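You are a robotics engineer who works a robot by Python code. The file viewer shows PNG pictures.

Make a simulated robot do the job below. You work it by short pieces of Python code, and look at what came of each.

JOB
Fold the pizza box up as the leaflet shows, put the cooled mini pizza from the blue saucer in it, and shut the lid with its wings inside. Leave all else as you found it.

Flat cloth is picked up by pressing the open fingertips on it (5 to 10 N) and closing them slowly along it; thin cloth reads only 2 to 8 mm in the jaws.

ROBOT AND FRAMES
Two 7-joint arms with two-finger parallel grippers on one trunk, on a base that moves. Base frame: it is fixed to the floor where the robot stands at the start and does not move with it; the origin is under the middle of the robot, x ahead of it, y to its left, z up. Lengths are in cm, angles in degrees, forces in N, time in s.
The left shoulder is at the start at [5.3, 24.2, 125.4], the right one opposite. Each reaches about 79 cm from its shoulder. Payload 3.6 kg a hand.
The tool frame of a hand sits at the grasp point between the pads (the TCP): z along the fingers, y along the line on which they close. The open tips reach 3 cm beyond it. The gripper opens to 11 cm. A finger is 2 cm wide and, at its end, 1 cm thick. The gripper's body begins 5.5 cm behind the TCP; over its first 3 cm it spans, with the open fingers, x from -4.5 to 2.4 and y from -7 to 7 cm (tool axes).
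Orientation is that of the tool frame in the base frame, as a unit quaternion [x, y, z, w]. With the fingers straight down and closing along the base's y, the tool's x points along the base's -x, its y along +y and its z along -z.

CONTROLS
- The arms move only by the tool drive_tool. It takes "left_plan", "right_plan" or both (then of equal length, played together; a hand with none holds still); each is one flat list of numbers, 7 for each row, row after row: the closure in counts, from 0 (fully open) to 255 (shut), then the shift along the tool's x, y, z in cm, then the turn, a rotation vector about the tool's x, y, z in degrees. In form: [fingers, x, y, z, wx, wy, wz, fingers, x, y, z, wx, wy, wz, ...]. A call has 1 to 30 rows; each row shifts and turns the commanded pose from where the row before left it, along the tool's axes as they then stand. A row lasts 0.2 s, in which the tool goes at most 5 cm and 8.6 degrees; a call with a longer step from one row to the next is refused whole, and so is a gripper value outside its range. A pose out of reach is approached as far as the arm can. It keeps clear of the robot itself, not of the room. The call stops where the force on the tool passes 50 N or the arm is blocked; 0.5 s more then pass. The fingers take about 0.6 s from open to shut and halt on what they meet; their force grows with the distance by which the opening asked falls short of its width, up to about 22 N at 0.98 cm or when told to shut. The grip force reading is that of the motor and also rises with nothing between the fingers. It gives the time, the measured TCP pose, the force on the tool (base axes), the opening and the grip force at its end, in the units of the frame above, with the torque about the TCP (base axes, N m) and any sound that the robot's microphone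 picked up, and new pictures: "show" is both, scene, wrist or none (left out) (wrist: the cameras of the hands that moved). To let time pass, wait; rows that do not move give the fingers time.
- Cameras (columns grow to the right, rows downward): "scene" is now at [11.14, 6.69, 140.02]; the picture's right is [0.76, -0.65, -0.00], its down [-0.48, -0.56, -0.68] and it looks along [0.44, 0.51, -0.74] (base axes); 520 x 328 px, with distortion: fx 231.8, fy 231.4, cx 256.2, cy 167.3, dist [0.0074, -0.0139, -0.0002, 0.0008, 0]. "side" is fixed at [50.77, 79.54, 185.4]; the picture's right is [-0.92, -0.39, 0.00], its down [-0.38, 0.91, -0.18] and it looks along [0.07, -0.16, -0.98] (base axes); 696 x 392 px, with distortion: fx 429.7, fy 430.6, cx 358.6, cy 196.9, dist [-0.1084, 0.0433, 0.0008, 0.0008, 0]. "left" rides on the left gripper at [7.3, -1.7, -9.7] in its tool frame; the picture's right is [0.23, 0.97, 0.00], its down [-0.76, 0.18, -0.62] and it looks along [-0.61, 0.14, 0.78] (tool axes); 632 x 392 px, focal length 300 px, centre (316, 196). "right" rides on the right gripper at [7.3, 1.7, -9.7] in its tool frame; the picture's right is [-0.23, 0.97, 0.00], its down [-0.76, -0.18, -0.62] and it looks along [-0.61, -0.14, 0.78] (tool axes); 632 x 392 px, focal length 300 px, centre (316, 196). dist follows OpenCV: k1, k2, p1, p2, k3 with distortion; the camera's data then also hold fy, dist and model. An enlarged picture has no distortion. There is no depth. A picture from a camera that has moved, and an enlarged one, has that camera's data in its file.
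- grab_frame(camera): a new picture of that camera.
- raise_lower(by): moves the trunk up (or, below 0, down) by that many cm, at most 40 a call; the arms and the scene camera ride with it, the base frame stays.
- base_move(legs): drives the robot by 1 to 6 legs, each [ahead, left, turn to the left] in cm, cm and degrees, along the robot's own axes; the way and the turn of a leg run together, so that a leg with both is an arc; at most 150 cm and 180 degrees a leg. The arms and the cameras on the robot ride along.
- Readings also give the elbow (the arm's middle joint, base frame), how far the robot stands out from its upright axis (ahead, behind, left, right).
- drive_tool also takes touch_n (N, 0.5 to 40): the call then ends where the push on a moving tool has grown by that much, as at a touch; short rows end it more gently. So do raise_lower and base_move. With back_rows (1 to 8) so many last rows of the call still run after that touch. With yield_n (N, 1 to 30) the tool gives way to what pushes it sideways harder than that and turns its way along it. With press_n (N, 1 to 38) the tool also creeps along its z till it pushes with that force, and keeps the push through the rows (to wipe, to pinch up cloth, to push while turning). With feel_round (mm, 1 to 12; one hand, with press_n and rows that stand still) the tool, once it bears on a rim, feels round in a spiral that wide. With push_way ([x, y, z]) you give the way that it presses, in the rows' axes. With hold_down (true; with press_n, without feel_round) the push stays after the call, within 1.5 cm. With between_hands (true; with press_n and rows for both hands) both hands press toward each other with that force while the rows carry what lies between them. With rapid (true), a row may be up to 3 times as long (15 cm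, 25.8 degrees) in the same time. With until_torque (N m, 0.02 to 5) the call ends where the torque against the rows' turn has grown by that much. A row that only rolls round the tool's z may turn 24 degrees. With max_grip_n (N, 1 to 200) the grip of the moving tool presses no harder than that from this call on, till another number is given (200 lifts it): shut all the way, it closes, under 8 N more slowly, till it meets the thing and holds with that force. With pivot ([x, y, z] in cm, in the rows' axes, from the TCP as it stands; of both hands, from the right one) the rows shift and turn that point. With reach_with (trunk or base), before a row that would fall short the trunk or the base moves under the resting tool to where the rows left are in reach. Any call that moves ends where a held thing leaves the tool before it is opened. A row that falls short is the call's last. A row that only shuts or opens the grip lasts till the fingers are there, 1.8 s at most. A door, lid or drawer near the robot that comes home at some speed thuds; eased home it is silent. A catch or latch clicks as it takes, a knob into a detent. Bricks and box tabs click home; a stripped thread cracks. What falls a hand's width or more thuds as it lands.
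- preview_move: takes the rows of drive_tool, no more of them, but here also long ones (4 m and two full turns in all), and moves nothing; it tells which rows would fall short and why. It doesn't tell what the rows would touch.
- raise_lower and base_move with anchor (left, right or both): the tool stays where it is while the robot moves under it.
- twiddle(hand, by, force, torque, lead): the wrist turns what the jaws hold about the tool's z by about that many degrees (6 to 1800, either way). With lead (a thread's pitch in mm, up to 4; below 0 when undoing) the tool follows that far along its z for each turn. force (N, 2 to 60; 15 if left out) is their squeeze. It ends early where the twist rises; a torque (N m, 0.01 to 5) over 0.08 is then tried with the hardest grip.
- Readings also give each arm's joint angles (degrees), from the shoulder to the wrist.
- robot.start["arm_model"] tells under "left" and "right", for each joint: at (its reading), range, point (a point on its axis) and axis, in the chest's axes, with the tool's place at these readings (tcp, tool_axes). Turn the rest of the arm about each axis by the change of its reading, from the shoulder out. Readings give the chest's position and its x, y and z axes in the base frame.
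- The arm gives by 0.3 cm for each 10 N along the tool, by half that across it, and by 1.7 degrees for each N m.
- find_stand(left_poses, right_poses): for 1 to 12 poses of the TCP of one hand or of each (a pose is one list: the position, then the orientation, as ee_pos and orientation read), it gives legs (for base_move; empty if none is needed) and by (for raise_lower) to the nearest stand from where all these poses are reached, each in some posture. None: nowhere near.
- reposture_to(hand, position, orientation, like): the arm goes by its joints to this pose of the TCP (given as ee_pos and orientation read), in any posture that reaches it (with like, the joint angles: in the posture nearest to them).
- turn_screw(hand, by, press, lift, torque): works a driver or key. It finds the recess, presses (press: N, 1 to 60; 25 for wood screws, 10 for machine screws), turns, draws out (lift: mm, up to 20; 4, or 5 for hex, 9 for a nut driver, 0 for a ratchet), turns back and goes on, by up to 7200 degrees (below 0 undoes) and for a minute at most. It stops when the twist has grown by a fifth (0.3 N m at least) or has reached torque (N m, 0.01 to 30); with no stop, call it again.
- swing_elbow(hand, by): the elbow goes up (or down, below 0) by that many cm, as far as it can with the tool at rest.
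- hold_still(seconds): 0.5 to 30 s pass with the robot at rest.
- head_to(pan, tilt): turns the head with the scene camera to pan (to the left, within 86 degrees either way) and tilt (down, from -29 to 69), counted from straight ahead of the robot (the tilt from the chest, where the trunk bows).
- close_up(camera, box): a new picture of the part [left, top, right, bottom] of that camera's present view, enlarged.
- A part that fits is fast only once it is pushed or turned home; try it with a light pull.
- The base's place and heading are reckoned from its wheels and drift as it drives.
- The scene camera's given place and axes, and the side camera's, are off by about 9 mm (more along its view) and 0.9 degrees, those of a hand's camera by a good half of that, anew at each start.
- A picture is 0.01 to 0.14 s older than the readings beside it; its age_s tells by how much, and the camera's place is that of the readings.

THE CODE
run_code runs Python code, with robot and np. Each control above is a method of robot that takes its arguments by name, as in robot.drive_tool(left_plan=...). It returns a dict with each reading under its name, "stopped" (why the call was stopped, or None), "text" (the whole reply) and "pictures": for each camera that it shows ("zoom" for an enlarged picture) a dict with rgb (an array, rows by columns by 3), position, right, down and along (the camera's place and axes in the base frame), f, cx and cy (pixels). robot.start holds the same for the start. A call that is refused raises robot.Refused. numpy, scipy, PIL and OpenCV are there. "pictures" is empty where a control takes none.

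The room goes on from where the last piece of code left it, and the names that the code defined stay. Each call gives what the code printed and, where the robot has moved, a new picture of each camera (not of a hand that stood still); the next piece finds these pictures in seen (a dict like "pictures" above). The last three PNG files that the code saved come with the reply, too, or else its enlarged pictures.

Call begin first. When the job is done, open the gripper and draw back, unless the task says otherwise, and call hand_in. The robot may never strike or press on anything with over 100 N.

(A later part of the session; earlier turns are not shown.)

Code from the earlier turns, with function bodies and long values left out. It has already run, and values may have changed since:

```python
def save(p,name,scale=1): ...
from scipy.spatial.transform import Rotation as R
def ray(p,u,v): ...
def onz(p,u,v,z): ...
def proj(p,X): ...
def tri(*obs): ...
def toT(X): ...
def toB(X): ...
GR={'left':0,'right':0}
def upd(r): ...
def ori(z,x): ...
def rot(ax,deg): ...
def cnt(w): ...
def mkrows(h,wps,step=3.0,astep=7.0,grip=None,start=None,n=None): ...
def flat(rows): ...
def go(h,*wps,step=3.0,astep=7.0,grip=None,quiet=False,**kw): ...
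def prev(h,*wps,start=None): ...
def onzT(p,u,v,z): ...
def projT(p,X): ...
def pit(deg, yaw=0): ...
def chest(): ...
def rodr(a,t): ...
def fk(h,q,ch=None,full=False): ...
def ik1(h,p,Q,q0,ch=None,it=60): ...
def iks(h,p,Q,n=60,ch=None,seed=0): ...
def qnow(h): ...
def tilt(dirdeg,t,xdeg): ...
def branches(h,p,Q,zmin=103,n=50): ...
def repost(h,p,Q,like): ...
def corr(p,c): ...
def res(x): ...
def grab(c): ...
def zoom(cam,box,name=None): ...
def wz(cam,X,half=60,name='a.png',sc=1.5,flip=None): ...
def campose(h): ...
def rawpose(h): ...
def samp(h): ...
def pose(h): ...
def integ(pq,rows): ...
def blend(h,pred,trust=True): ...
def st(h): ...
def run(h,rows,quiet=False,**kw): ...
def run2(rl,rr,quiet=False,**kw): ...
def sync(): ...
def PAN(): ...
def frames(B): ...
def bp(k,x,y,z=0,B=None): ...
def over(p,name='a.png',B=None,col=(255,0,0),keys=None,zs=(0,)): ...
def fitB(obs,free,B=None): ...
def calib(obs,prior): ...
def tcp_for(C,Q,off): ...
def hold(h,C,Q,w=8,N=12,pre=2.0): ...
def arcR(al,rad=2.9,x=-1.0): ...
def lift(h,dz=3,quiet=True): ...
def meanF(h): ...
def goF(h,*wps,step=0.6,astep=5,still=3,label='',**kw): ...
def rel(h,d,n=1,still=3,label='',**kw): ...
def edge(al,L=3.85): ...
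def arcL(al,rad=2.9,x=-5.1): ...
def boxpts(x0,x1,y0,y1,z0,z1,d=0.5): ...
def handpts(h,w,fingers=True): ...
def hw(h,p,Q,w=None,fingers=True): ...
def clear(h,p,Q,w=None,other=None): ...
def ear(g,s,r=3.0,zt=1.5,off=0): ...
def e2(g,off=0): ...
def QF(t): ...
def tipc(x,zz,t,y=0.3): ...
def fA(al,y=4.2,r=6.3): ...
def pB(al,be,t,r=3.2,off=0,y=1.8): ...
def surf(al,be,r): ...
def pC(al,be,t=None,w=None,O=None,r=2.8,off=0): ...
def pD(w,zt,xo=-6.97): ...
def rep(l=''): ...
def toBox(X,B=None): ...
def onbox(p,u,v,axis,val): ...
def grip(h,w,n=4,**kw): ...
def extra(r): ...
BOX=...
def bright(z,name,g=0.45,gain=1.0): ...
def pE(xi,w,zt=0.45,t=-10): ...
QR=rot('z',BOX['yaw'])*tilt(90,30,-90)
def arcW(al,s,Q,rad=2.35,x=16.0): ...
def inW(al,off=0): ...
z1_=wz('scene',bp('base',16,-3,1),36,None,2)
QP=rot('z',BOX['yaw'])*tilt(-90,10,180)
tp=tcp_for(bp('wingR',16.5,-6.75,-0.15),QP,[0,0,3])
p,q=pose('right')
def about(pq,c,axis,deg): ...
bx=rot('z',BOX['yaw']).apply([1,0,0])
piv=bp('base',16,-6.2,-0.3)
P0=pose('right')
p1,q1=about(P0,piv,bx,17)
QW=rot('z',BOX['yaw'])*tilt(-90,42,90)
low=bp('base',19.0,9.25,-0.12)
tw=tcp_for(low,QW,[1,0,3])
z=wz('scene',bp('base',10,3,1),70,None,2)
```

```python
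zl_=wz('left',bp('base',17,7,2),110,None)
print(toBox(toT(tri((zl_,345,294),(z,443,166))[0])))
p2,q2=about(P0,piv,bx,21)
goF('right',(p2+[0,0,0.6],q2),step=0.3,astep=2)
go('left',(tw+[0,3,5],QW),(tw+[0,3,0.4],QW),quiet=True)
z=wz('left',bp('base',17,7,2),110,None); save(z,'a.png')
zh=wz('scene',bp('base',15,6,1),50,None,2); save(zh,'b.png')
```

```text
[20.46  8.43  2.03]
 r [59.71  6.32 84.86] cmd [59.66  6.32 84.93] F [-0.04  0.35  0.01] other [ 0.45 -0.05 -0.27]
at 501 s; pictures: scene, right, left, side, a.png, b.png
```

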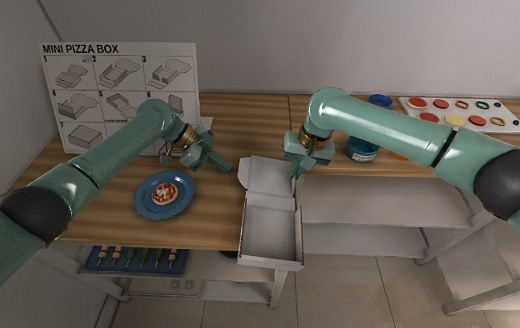

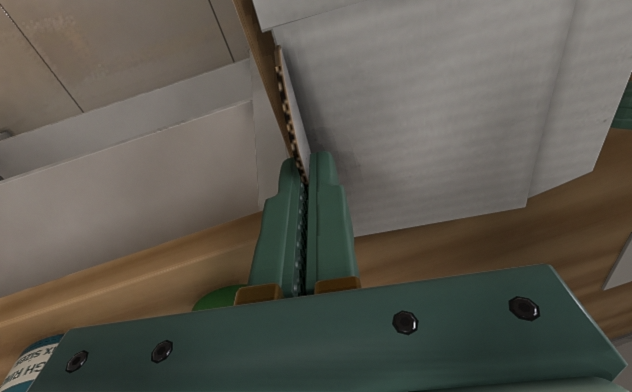

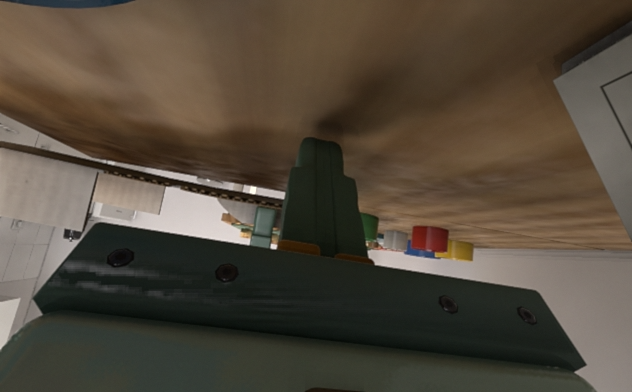

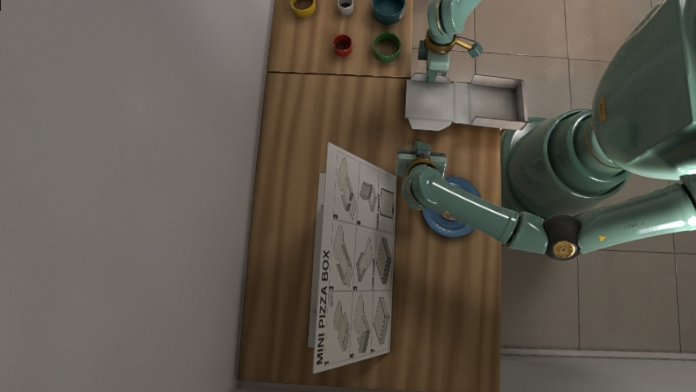

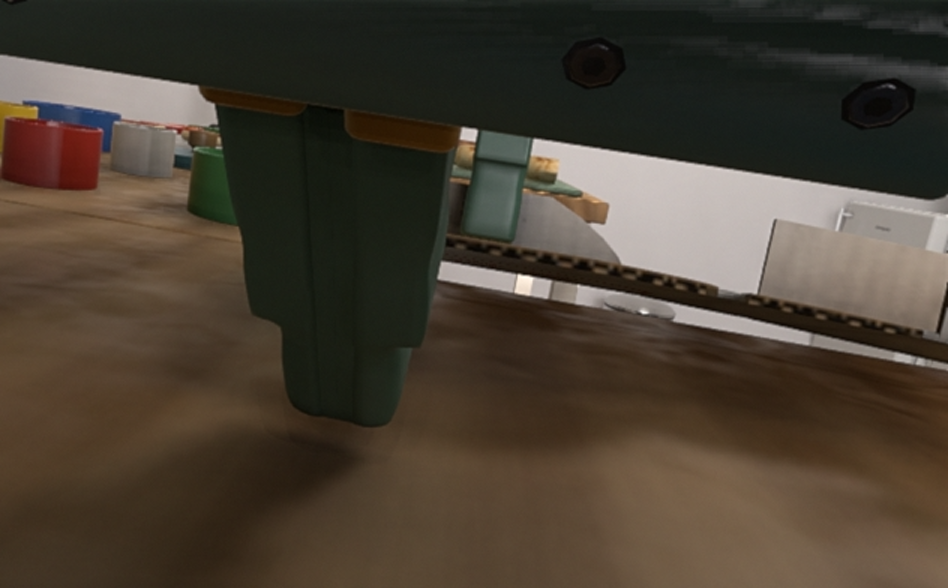

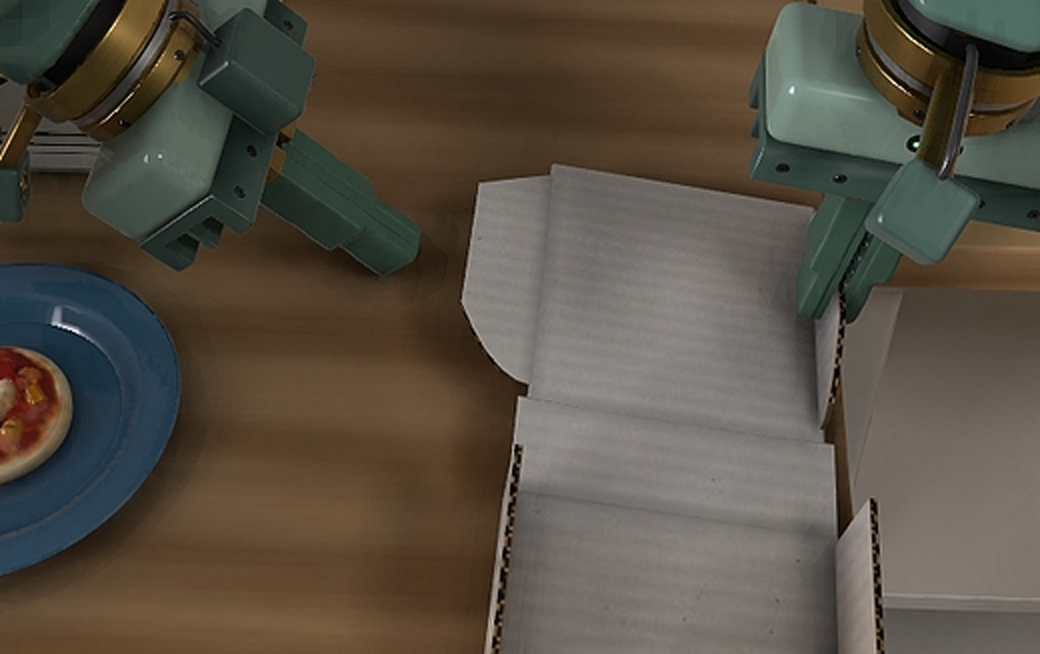

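```python
tw=tcp_for(bp('base',18.3,9.0,-0.08),QW,[1,0,3])
goF('left',(tw,QW),step=0.6)
p3,q3=about(P0,piv,bx,13)
goF('right',(p3+[0,0,0.1],q3),step=0.25,astep=1.5)
p3,q3=about(P0,piv,bx,4)
goF('right',(p3+[0,0,0.0],q3),step=0.25,astep=1.5)
grip('right',2.4,max_grip_n=200)
p,q=pose('right'); go('right',(p+[0,0,4],q),step=1,quiet=True)
zh=wz('scene',bp('base',12,2,1),60,None,2); over(zh,'b.png')
z=wz('right',bp('base',17,6,1),100,None); save(z,'a.png')
```

```text
l [62.08 23.41 83.32] cmd [62.12 23.34 83.19] F [-0.19  0.18  0.02] other [-0.13  0.3  -0.64] 
 r [59.66  7.12 84.72] cmd [59.66  6.97 84.55] F [ 0.06 -0.52  0.06] other [0.06 0.51 0.04] 
 r [59.74  7.5  84.23] cmd [59.7   7.58 84.31] F [ 0.19 -0.24 -0.05] other [-0.13  0.71  0.03] 
grip 2.4 -> 2.46 0.0 [-0.13 -0.27 -0.16]
at 509 s; pictures: scene, right, left, side, b.png, a.png
```

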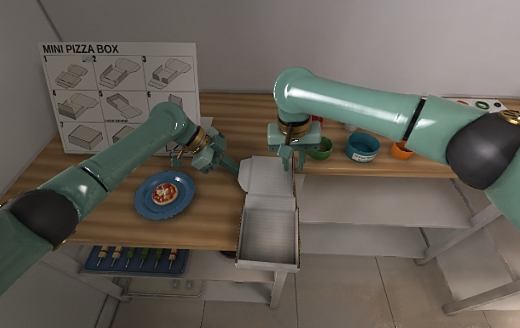

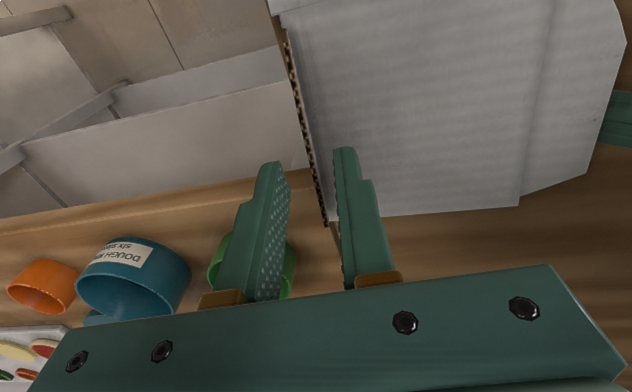

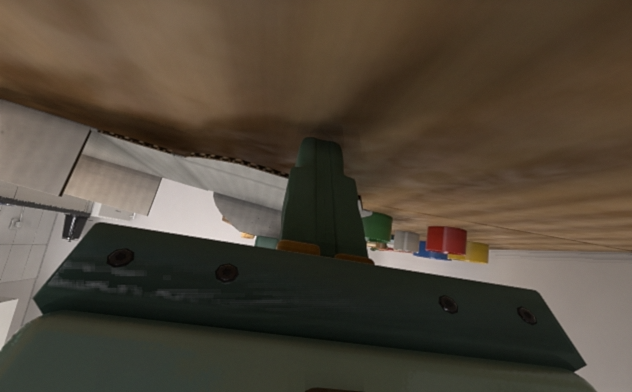

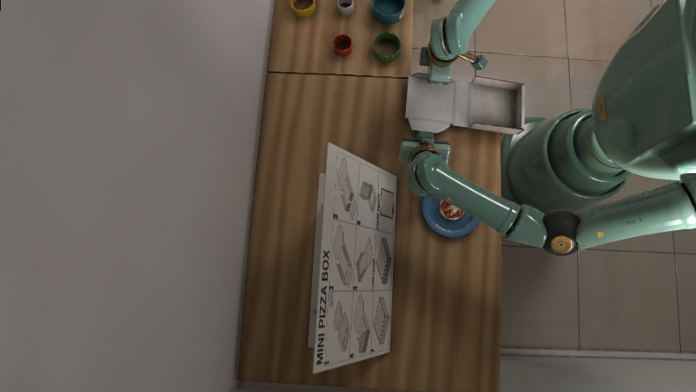

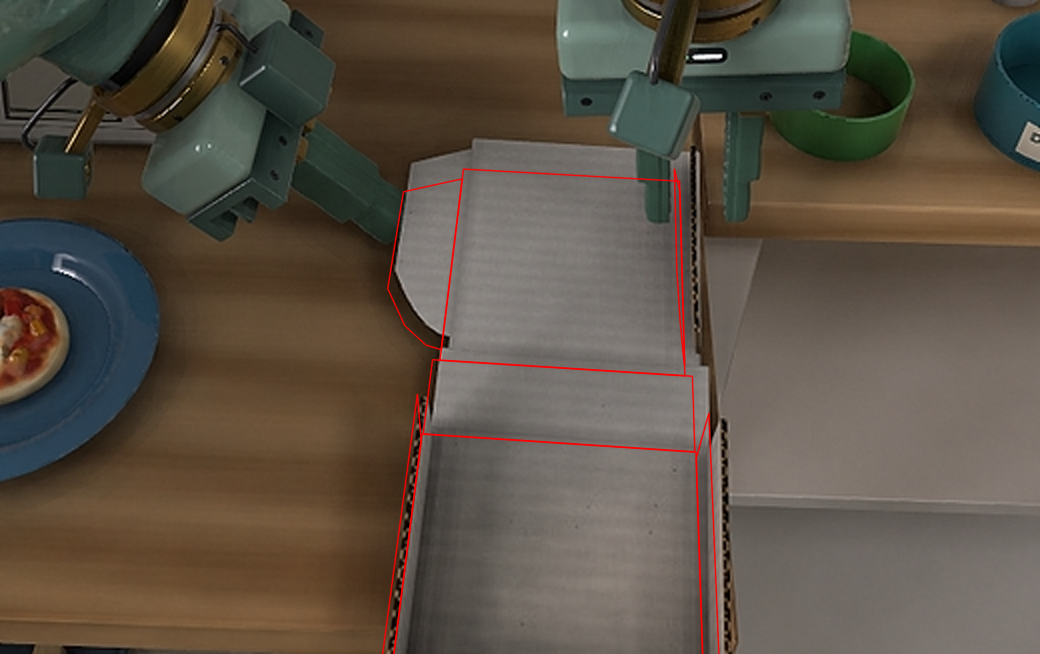

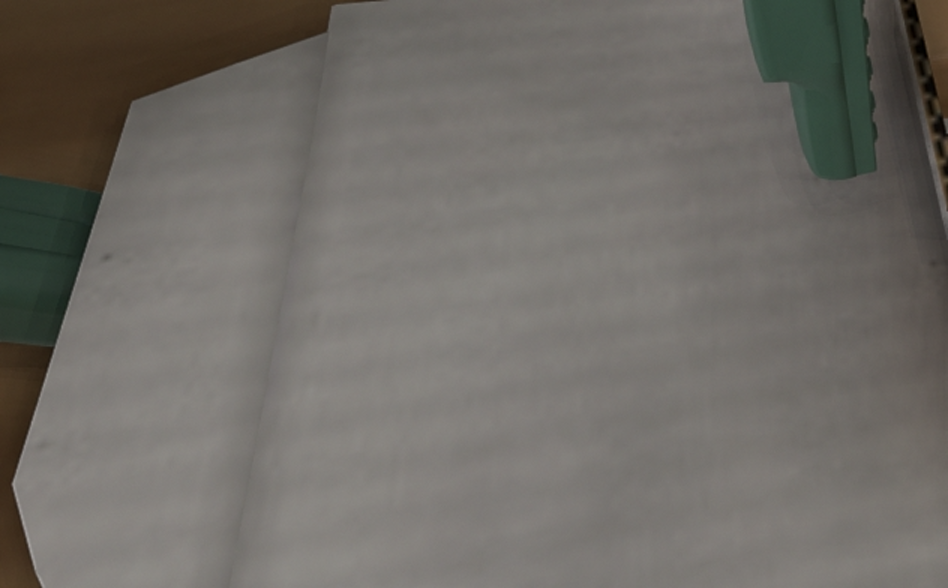

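```python
BOX['v']-=0.45
QRh=rot('z',BOX['yaw'])*tilt(90,25,-90); Ch=bp('base',17.0,-0.6); th=tcp_for(Ch,QRh,[1,0,3])
print(clear('right',th,QRh,6))
p,q=pose('right'); go('right',(p+[0,0,2],q),(th+[0,0,6.5],QRh,cnt(6)),(th+[0,0,3],QRh),quiet=True)
p,q=pose('left'); go('left',(p+[0,-0.5,0.1],q),quiet=True)
goF('right',(th+[0,0,0.35],QRh),step=0.3)
run('right',[[GR['right'],0,0,0,0,0,0]]*10,press_n=17,push_way=QRh.inv().apply([0,0,-1]).tolist(),hold_down=True)
st('left')
zh=wz('scene',bp('base',10,2,1),60,None,2); over(zh,'b.png',dict(BOX,wingL=40))
```

```text
(6.8, 87.4)
 r [60.53 11.81 83.69] cmd [60.43 11.73 83.79] F [-0.07  0.11 -0.16] other [-0.18  0.26 -0.13] 
r t=518.3 p=[60.42 11.69 83.34] cmd=[60.49 11.74 83.03] z=[ 0.02  0.42 -0.91] x=[-0.03 -0.9  -0.43] F=[-3.14 -2.33 15.5 ] w=5.99 gf=0.0 
l t=518.3 p=[61.94 22.92 83.51] cmd=[62.09 22.86 83.31] z=[-0.02 -0.66 -0.75] x=[ 0.03  0.75 -0.66] F=[-0.5   0.09  0.4 ] w=0.0 gf=17.1
at 518 s; pictures: scene, right, left, side, b.png
```

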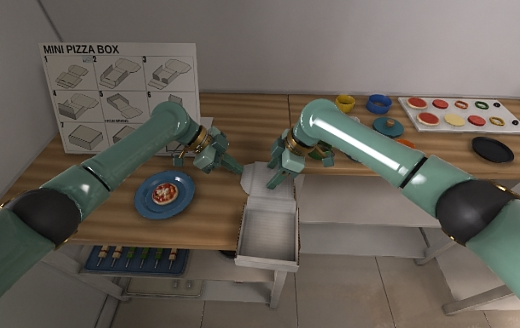

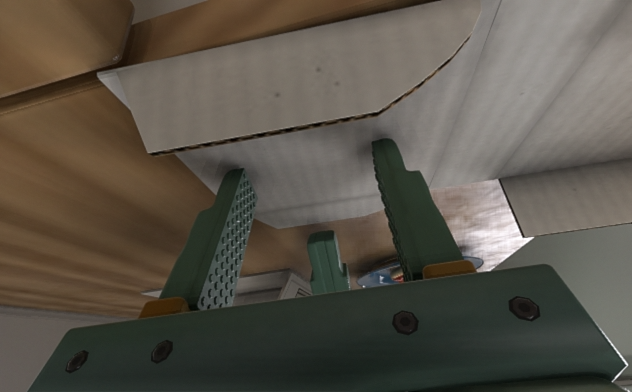

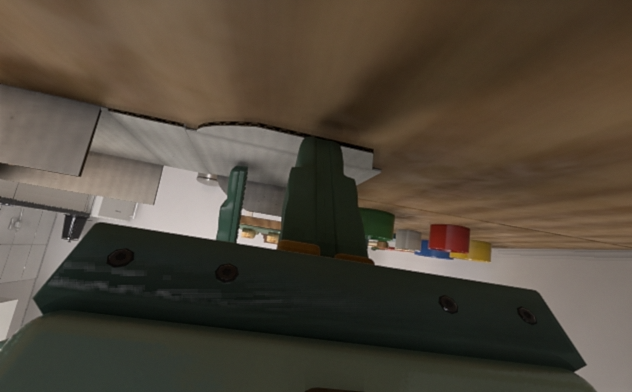

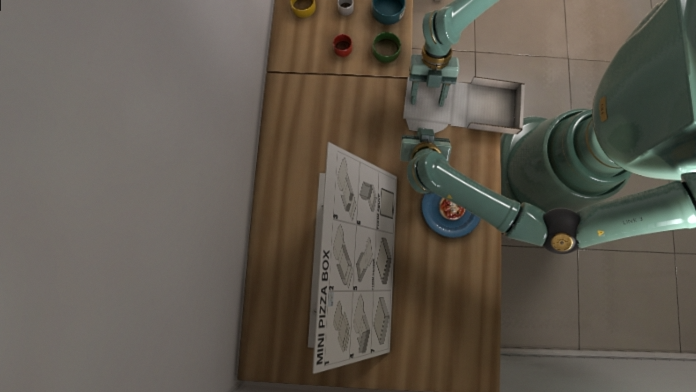

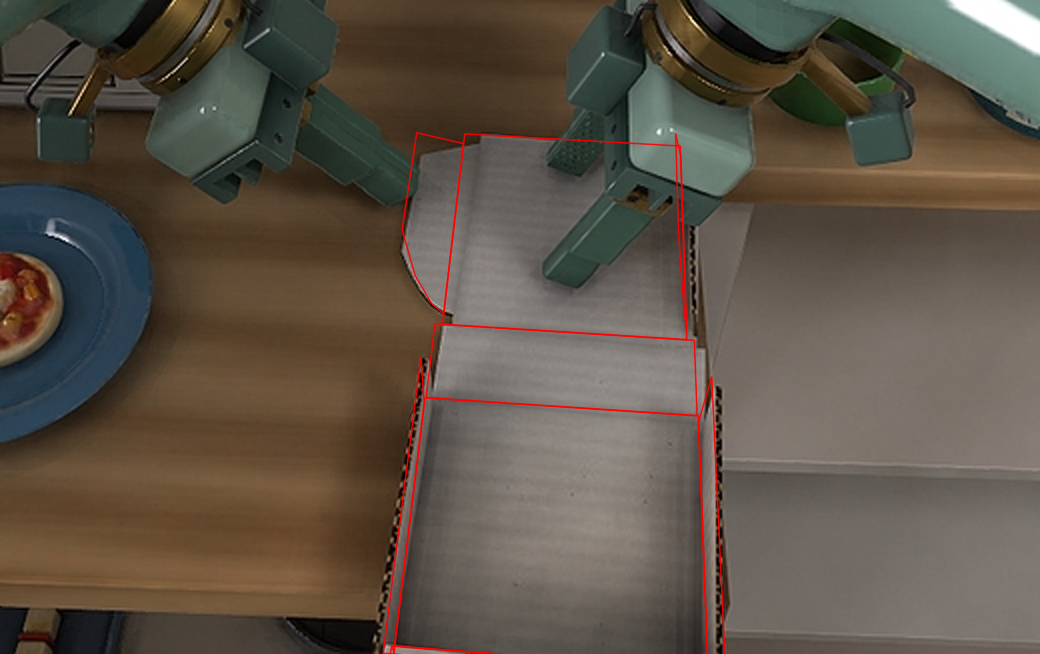

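```python
p,q=pose('left'); go('left',(p+[-2,1,6],q),([48,30,95],tilt(-90,20,120)),([40,30,95],pit(70)),quiet=True)
zq=wz('side',[50,14,81],48,None,2); over(zq,'a.png')
```

```text
at 523 s; pictures: scene, left, side, a.png
```

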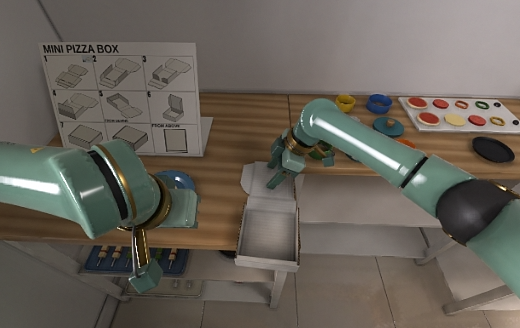

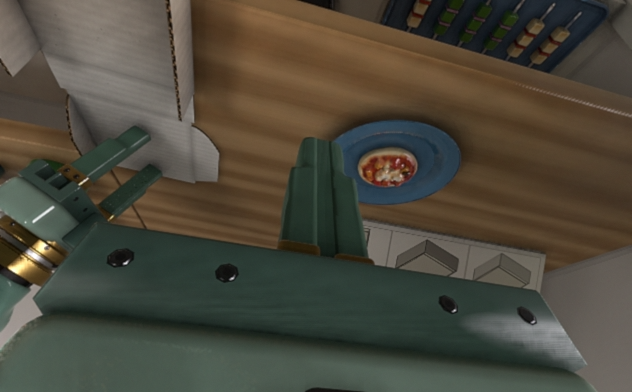

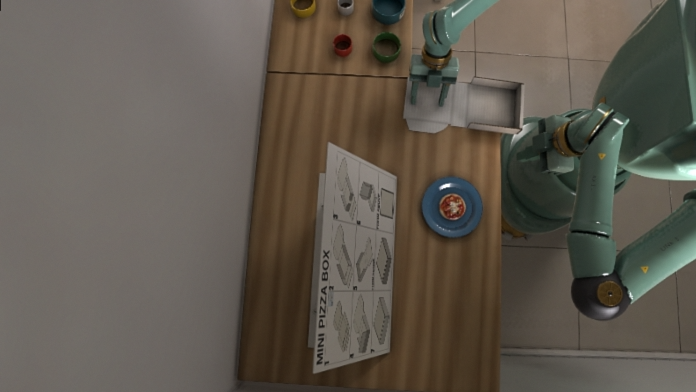

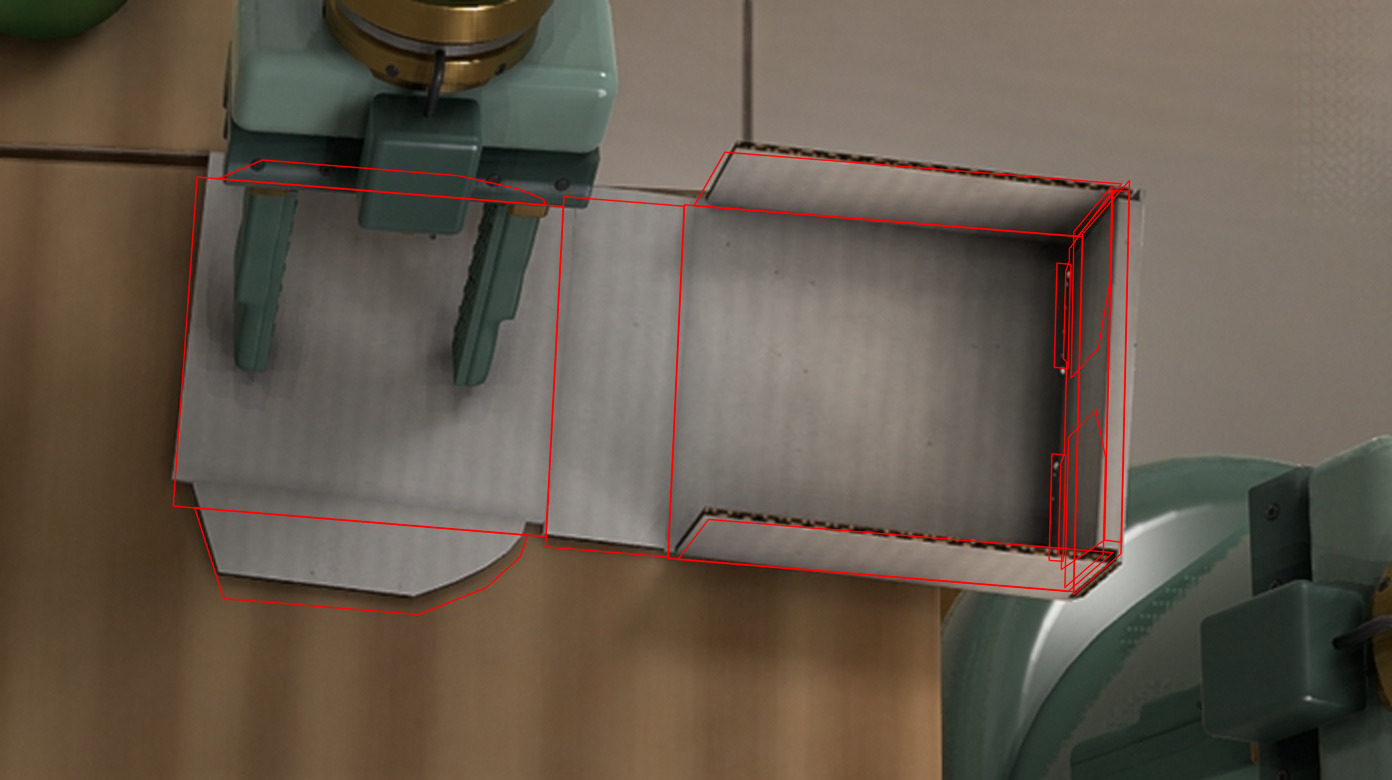

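```python
import inspect
obs=[(zq,'lid',(22.8,5.75),(172,479)),(zq,'lid',(22.8,-5.75),(209,153)),(zq,'back',(10.6,6.1),(545,534)),(zq,'sideL',(6.27,10,-0.15),(706,512)),(zq,'wingL',(20.95,8.75),(217,572))]
try:
    r=fitB(obs,['u','v','yaw'])
    print(r)
except Exception as e:
    print('err',e)
print(BOX)
z1=wz('side',(52,13,81),half=90,name='a.png')
z2=wz('scene',(52,13,81),half=70,name='b.png')
print(st('left'),st('right'))
```

```text
{'u': 43.32, 'v': 13.23, 'yaw': -4.27} res [ 1.  0. -0. -1. -2. -2. -1.  2.  2.  1.]
{'u': 43.32, 'v': 13.23, 'yaw': -4.27, 'z': 80.33, 'sideR': 89, 'sideL': 90, 'earL': 90, 'earR': 90, 'front': 90, 'strip': 90, 'inner': 90, 'wingR': 102}
{'u': 43.45, 'v': 13.32, 'yaw': -2.23, 'z': 80.33, 'sideR': 89, 'sideL': 90, 'earL': 90, 'earR': 90, 'front': 90, 'strip': 90, 'inner': 90, 'wingR': 102}
l t=523.1 p=[40.01 29.86 95.06] cmd=[40.   29.96 95.02] z=[ 0.35 -0.   -0.94] x=[-0.94 -0.   -0.35] F=[-0.24  1.06  0.4 ] w=0.0 gf=17.4 
r t=523.1 p=[60.43 11.7  83.34] cmd=[60.49 11.74 83.03] z=[ 0.01  0.42 -0.91] x=[-0.03 -0.91 -0.42] F=[-3.06 -4.61 17.3 ] w=5.99 gf=0.1 
None None
at 523 s; pictures: a.png, b.png
```

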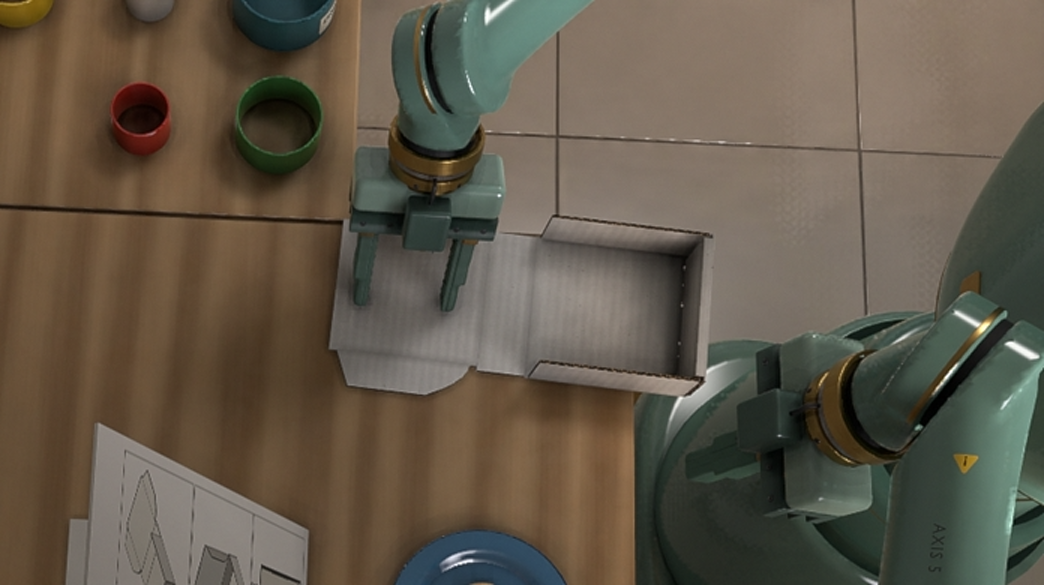

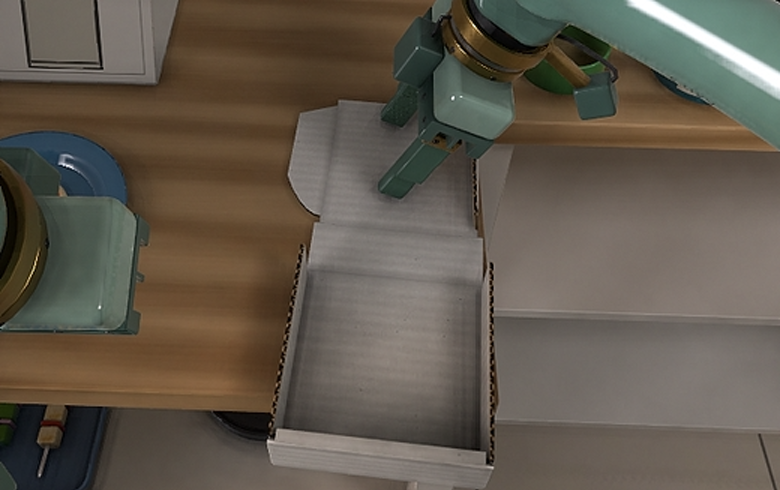

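```python
BOX.update({'u':43.32,'v':13.23,'yaw':-4.27})
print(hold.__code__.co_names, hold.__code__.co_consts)
print(type(QRh), pose('right'))
p,Q=pose('right')
M=Q.as_matrix() if hasattr(Q,'as_matrix') else np.array(Q)
print(M.round(2))
print(prev('right',(p+np.array([4.2,-1.8,0]),Q)))
```

```text
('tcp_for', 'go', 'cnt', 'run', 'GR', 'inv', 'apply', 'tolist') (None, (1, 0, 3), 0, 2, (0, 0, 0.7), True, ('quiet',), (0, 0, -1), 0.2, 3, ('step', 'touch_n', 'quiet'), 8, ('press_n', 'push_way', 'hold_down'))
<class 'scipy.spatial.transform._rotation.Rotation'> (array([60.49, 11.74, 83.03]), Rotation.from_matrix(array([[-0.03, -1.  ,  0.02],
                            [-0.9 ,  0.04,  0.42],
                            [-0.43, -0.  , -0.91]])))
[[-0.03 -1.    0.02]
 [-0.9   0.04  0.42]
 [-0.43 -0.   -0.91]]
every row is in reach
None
at 523 s; pictures: scene, side
```

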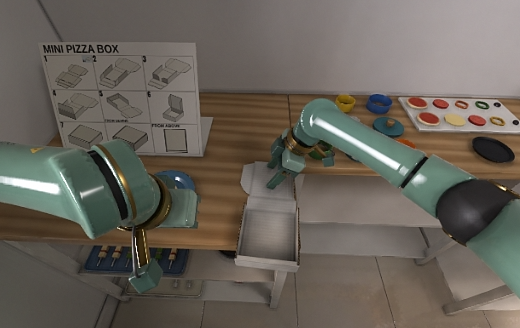

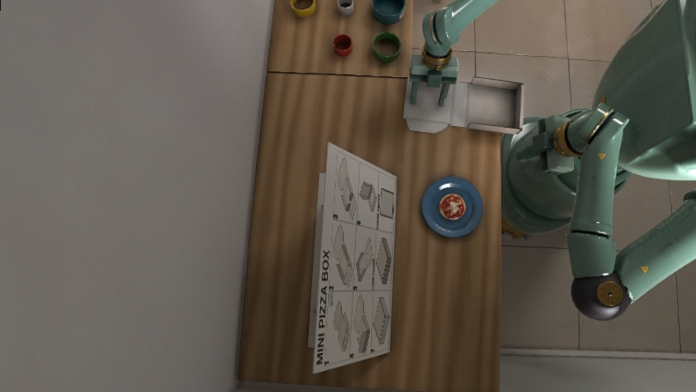

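```python
def down_way(Q): return Q.inv().apply([0,0,-1]).tolist()
p,Q=pose('right')
# ease the push first
r=go('right',(p+np.array([0.1,0,0.0]),Q),step=0.02,press_n=7,push_way=down_way(Q))
sync()
p,Q=pose('right')
r=go('right',(p+np.array([4.1,-1.8,0]),Q),step=0.25,press_n=7,push_way=down_way(Q))
extra(r)
sync()
st('right')
zq=wz('side',(56,12,81),half=75,name='a.png',sc=1.2)
over(zq,'b.png',B=dict(BOX,u=BOX['u']+3.6,v=BOX['v']-1.55))
```

```text
r t=524.3 p=[60.43 11.72 83.36] cmd=[60.49 11.77 83.21] z=[ 0.02  0.42 -0.91] x=[-0.03 -0.91 -0.42] F=[-2.92 -2.31  7.7 ] w=5.99 gf=0.1 
r t=528.3 p=[64.51 10.05 83.53] cmd=[64.57 10.04 83.38] z=[ 0.01  0.42 -0.91] x=[-0.03 -0.91 -0.42] F=[-3.17  0.68  7.3 ] w=5.99 gf=0.0 
r t=528.3 p=[64.51 10.05 83.53] cmd=[64.51 10.05 83.53] z=[ 0.01  0.42 -0.91] x=[-0.03 -0.91 -0.42] F=[-3.17  0.68  7.3 ] w=5.99 gf=0.0
at 528 s; pictures: scene, right, side, a.png, b.png
```

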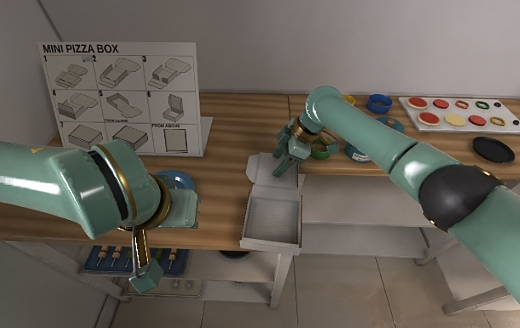

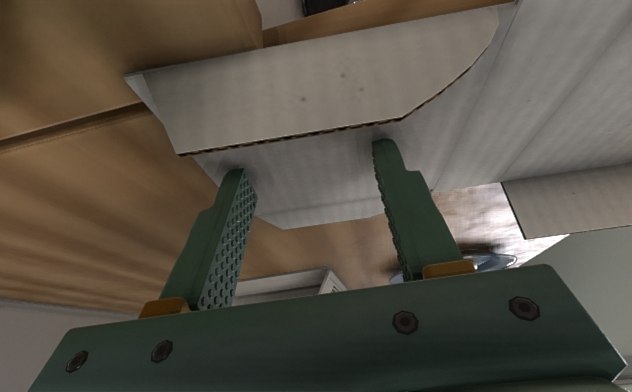

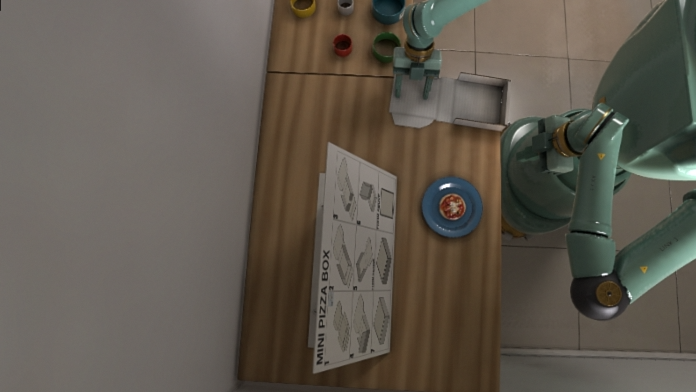

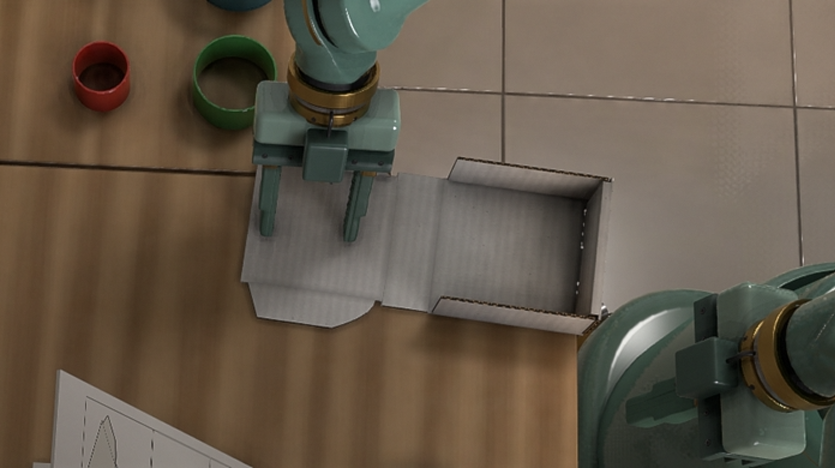

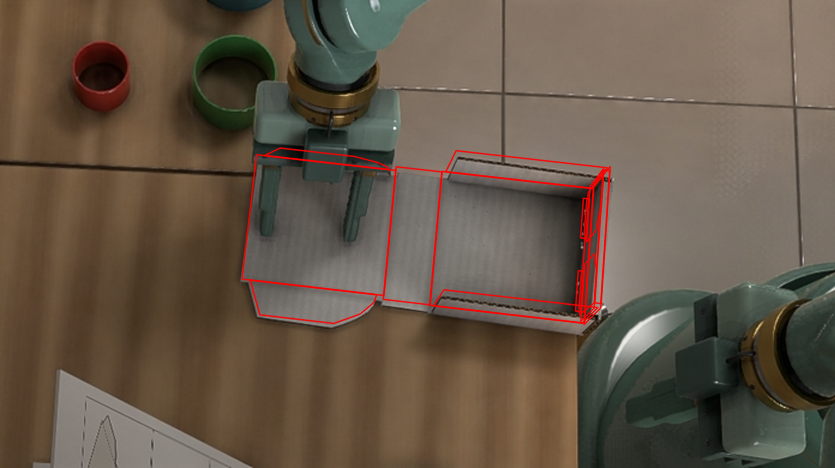

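```python
obs=[(zq,'lid',(22.8,5.75),(241,281)),(zq,'back',(10.6,6.1),(382,305)),(zq,'sideL',(6.27,10,-0.15),(440,297)),(zq,'sideR',(6.27,-10,-0.15),(458,158)),(zq,'back',(10.6,-6.1),(398,173)),(zq,'wingL',(20.95,8.75),(256,318))]
BOX.update(fitB(obs,['u','v','yaw']))
print(BOX)
over(zq,'b.png')
for x in (10.6,11.5,12.5,14,17): print(x,bp('lid',x,-5.75).round(2))
print('back edge',bp('back',8,-6.1).round(2),bp('back',10.6,-6.1).round(2))
print(bp('base',-2,0).round(2),bp('base',-6.6,6.15).round(2),bp('base',-6.6,-6.15).round(2))
pr=seen['right']
```

```text
{'u': 46.92, 'v': 12.56, 'yaw': -5.89} res [-1.  0. -1.  0.  1.  2. -0. -1. -0. -0.  1. -1.]
{'u': 46.92, 'v': 12.56, 'yaw': -5.89, 'z': 80.33, 'sideR': 89, 'sideL': 90, 'earL': 90, 'earR': 90, 'front': 90, 'strip': 90, 'inner': 90, 'wingR': 102}
10.6 [56.87  5.75 80.33]
11.5 [57.77  5.66 80.33]
12.5 [58.76  5.56 80.33]
14 [60.26  5.4  80.33]
17 [63.24  5.1  80.33]
back edge [54.25  5.67 80.33] [56.84  5.4  80.33]
[44.93 12.77 80.33] [40.99 19.35 80.33] [39.72  7.12 80.33]
at 528 s; pictures: b.png
```

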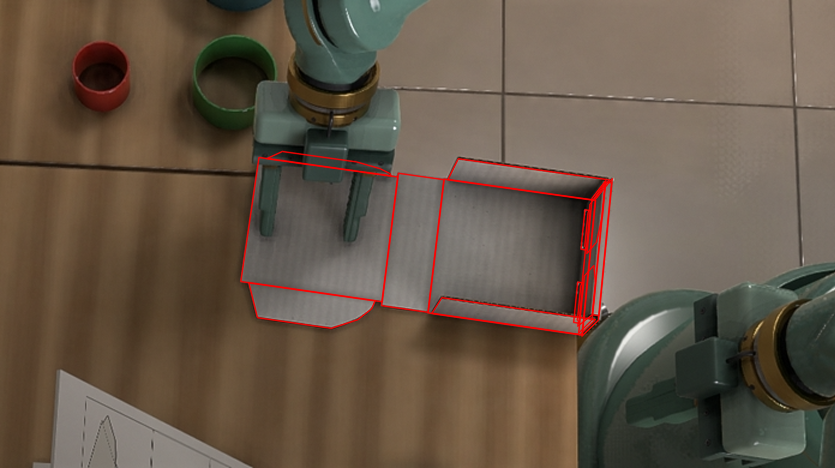

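```python
QL=pit(58,BOX['yaw'])
print(QL.as_matrix().round(2))
CL=bp('base',-1.5,0.0)
pL=tcp_for(CL,QL,(1,0,3))
print(CL,pL, clear('left',pL,QL,4), clear('left',pL+[0,0,8],QL,4))
prev('left',(pL+np.array([0,0,9]),QL),(pL,QL))
go('left',(pL+np.array([0,0,9]),QL,cnt(4)),step=2.5)
go('left',(pL+np.array([0,0,3]),QL),step=1.5)
zq=wz('side',(50,12,83),half=70,name='a.png',sc=1.2)
```

```text
[[-0.84  0.1   0.53]
 [ 0.09  0.99 -0.05]
 [-0.53  0.   -0.85]]
[45.43 12.71 80.33] [44.69 12.79 83.4 ] (12.2, 85.7) (10.6, 93.7)
every row is in reach
l t=530.5 p=[44.68 12.65 92.39] cmd=[44.69 12.75 92.4 ] z=[ 0.53 -0.05 -0.85] x=[-0.84  0.09 -0.53] F=[ 0.32 -0.01  0.3 ] w=4.0 gf=0.0 
l t=532.4 p=[44.72 12.93 86.45] cmd=[44.7  12.83 86.42] z=[ 0.53 -0.05 -0.85] x=[-0.84  0.09 -0.53] F=[-0.01  0.54  0.6 ] w=4.0 gf=0.0
at 532 s; pictures: scene, left, side, a.png
```

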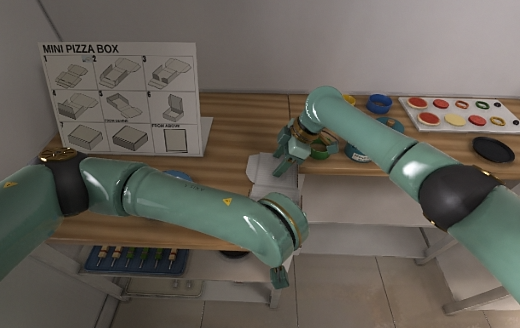

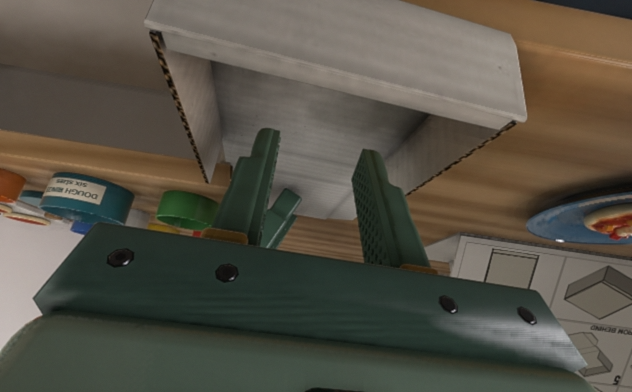

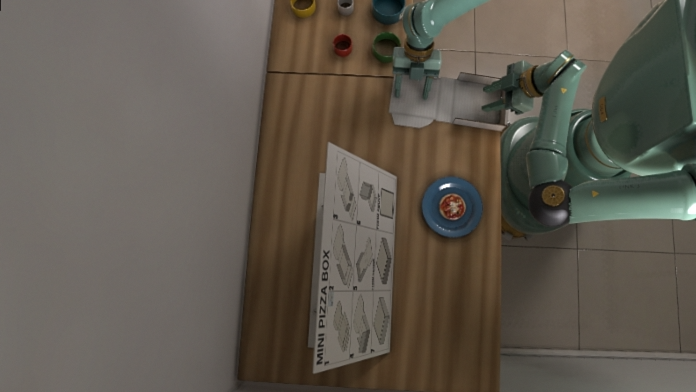

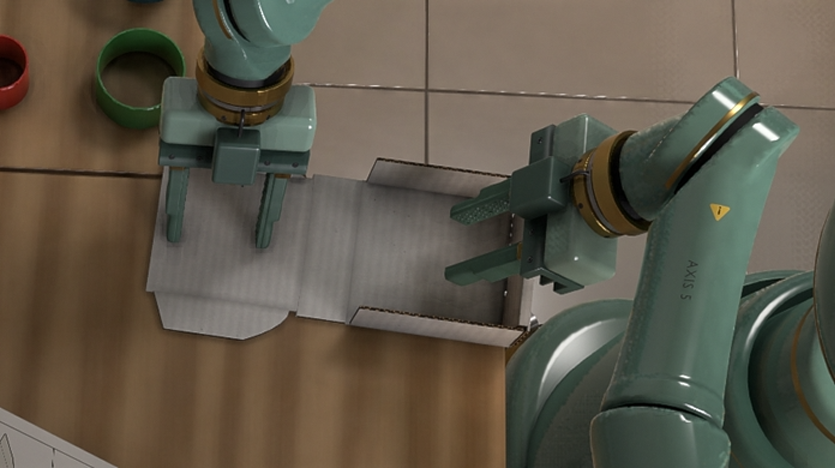

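```python
r=hold('left',CL,QL,w=4,N=7)
sync()
lift('right',6,quiet=False)
p,Q=pose('left')
r=go('left',(p+np.array([0.9,-1.15,0]),Q),step=0.15,press_n=7,push_way=down_way(Q))
sync()
p,Q=pose('left')
r=run('left',[[cnt(4),0,0,0,0,0,0]]*8,press_n=13,push_way=down_way(Q),hold_down=True)
zq=wz('side',(56,12,81),half=75,name='a.png',sc=1.2)
over(zq,'b.png',B=dict(BOX,u=BOX['u']+0.75,v=BOX['v']-1.0))
```

```text
>> stopped in row 6 (left hand): the force on the tool changed by as much as was asked; the commanded pose now lies on the row's line, as far along as the tool got
l t=536.9 p=[44.7  12.91 83.38] cmd=[44.72 12.88 83.21] z=[ 0.53 -0.05 -0.85] x=[-0.84  0.08 -0.53] F=[-0.98  1.34  8.4 ] w=4.0 gf=0.7 
r t=538.7 p=[64.55  9.92 89.5 ] cmd=[64.55 10.02 89.53] z=[ 0.01  0.42 -0.91] x=[-0.03 -0.91 -0.42] F=[0.09 0.5  0.1 ] w=5.99 gf=0.0 
l t=541.0 p=[45.53 11.81 83.34] cmd=[45.55 11.76 83.22] z=[ 0.52 -0.05 -0.85] x=[-0.85  0.08 -0.53] F=[-1.37  2.56  5.8 ] w=4.0 gf=0.0 
l t=542.7 p=[45.66 11.68 83.2 ] cmd=[45.67 11.66 82.97] z=[ 0.53 -0.05 -0.85] x=[-0.84  0.08 -0.53] F=[-0.7   1.23 11.6 ] w=4.0 gf=0.0
at 543 s; pictures: scene, right, left, side, a.png, b.png
```

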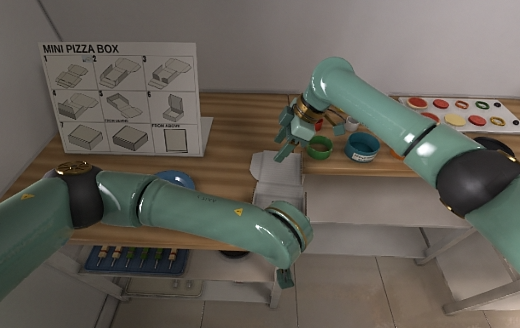

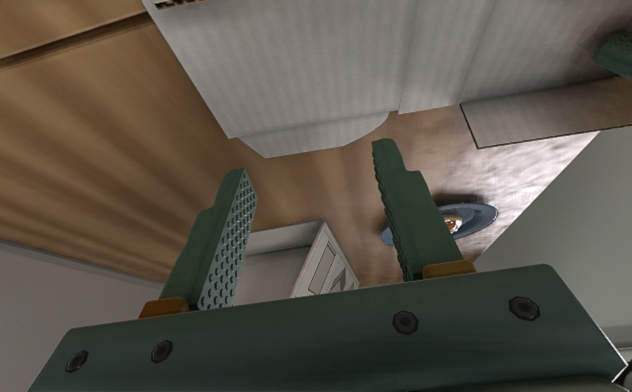

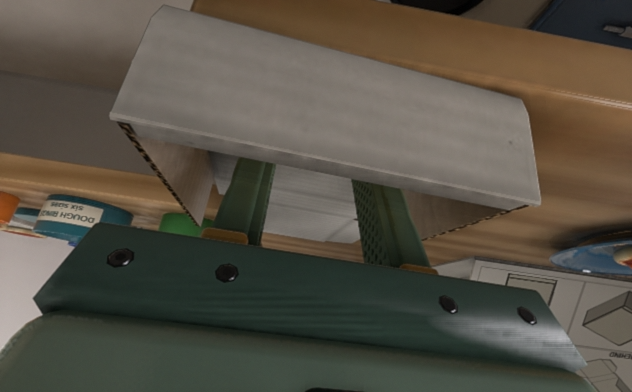

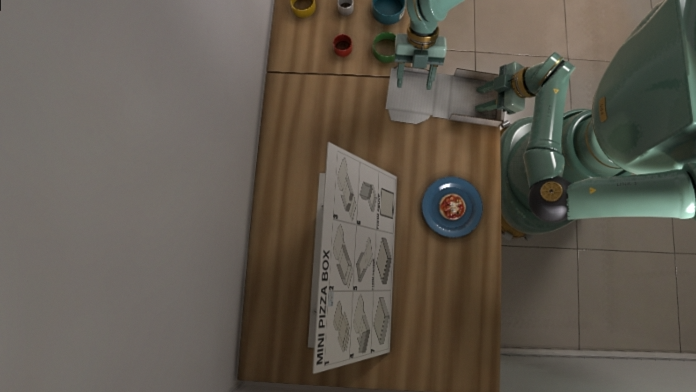

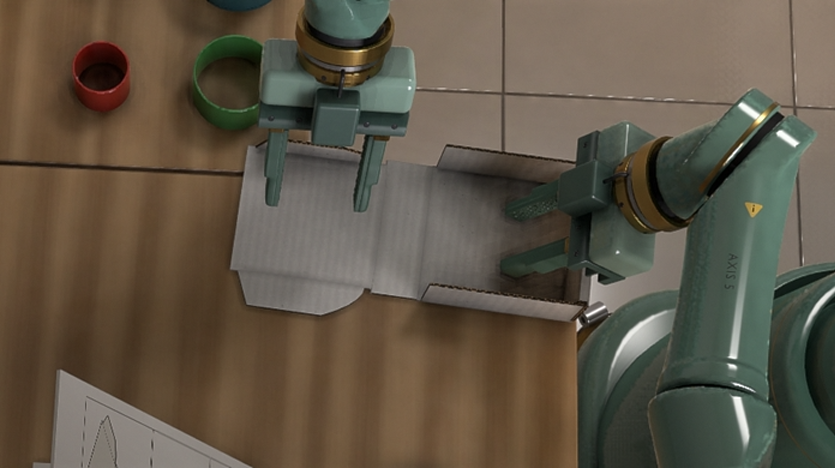

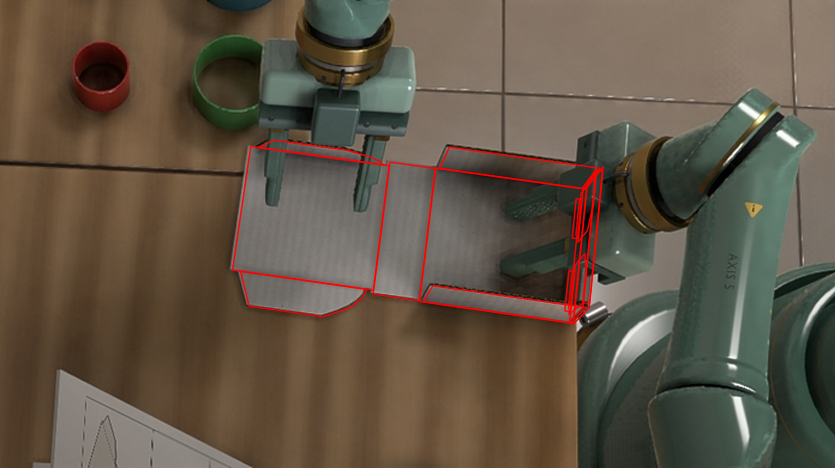

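```python
BOX.update(u=47.67,v=11.56)
from scipy.spatial.transform import Rotation as Rot
def fingerpts(w=0):
    P=[]
    for z in np.arange(-5.5,3.01,0.1):
        t=1.0 if z>0 else 1.7
        for x in (-1,0,1):
            for s in (-1,1):
                P.append((x,s*(w/2+t),z)); P.append((x,s*(w/2),z))
    return np.array(P)
FP=fingerpts()
def RB(B=None):
    B=B or BOX
    return Rot.from_euler('z',B['yaw'],degrees=True)
def fromBox(x,B=None):
    B=B or BOX
    return RB(B).apply(x)+np.array([B['u'],B['v'],B['z']])
def arcBack(a,t,ov,rad=6.2,gap=0.0):
    Q=tilt(90+BOX['yaw'],t,-90+BOX['yaw'])
    P=(RB().inv()*Q).apply(FP)      # box axes, about TCP
    oy=-5.9+ov-P[:,1].max()
    S=P[P[:,1]+oy>-5.9]
    er=np.array([np.cos(np.radians(a)),0,np.sin(np.radians(a))]); n=np.array([-np.sin(np.radians(a)),0,np.cos(np.radians(a))])
    d=S@n; c=S[d>d.max()-0.05].mean(0)
    o=np.array([6.6,0,0])+er*(rad-c@er)+n*(-0.3-gap-d.max()); o[1]=oy
    return fromBox(o),Q
def sched(a):
    return np.interp(a,[0,25,60],[35,35,60]),np.interp(a,[0,15,25,60],[1.1,1.2,1.4,3.0])
for a in (0,10,20,30,45,60,75,90,100):
    p,Q=arcBack(a,*sched(a)); print(a,p.round(2),toBox(p).round(2),clear('right',p,Q,0))
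p0,Q0=arcBack(0,*sched(0),gap=0.25)
out=np.array([0,-3.0,0])
prev('right',(p0+out+[0,0,8],Q0),(p0+out,Q0),(p0,Q0),*[arcBack(a,*sched(a)) for a in range(10,111,10)])
```

```text
0 [59.65  2.95 80.36] [12.8  -7.34  0.03] (8.7, 82.0)
10 [60.61  2.91 81.36] [13.76 -7.27  1.03] (9.8, 83.0)
20 [60.39  3.07 82.25] [13.53 -7.14  1.92] (9.5, 83.9)
30 [60.01  3.33 82.86] [13.12 -6.92  2.53] (9.1, 83.7)
45 [59.83  3.76 83.74] [12.9  -6.51  3.41] (9.0, 82.0)
60 [58.67  4.39 84.52] [11.68 -6.    4.19] (7.9, 80.4)
75 [57.21  4.55 85.25] [10.21 -6.    4.92] (6.7, 81.1)
90 [55.61  4.71 85.56] [ 8.6  -6.    5.23] (5.3, 81.4)
100 [54.55  4.82 85.52] [ 7.54 -6.    5.19] (4.4, 81.4)
every row is in reach
at 543 s; pictures: scene, side
```

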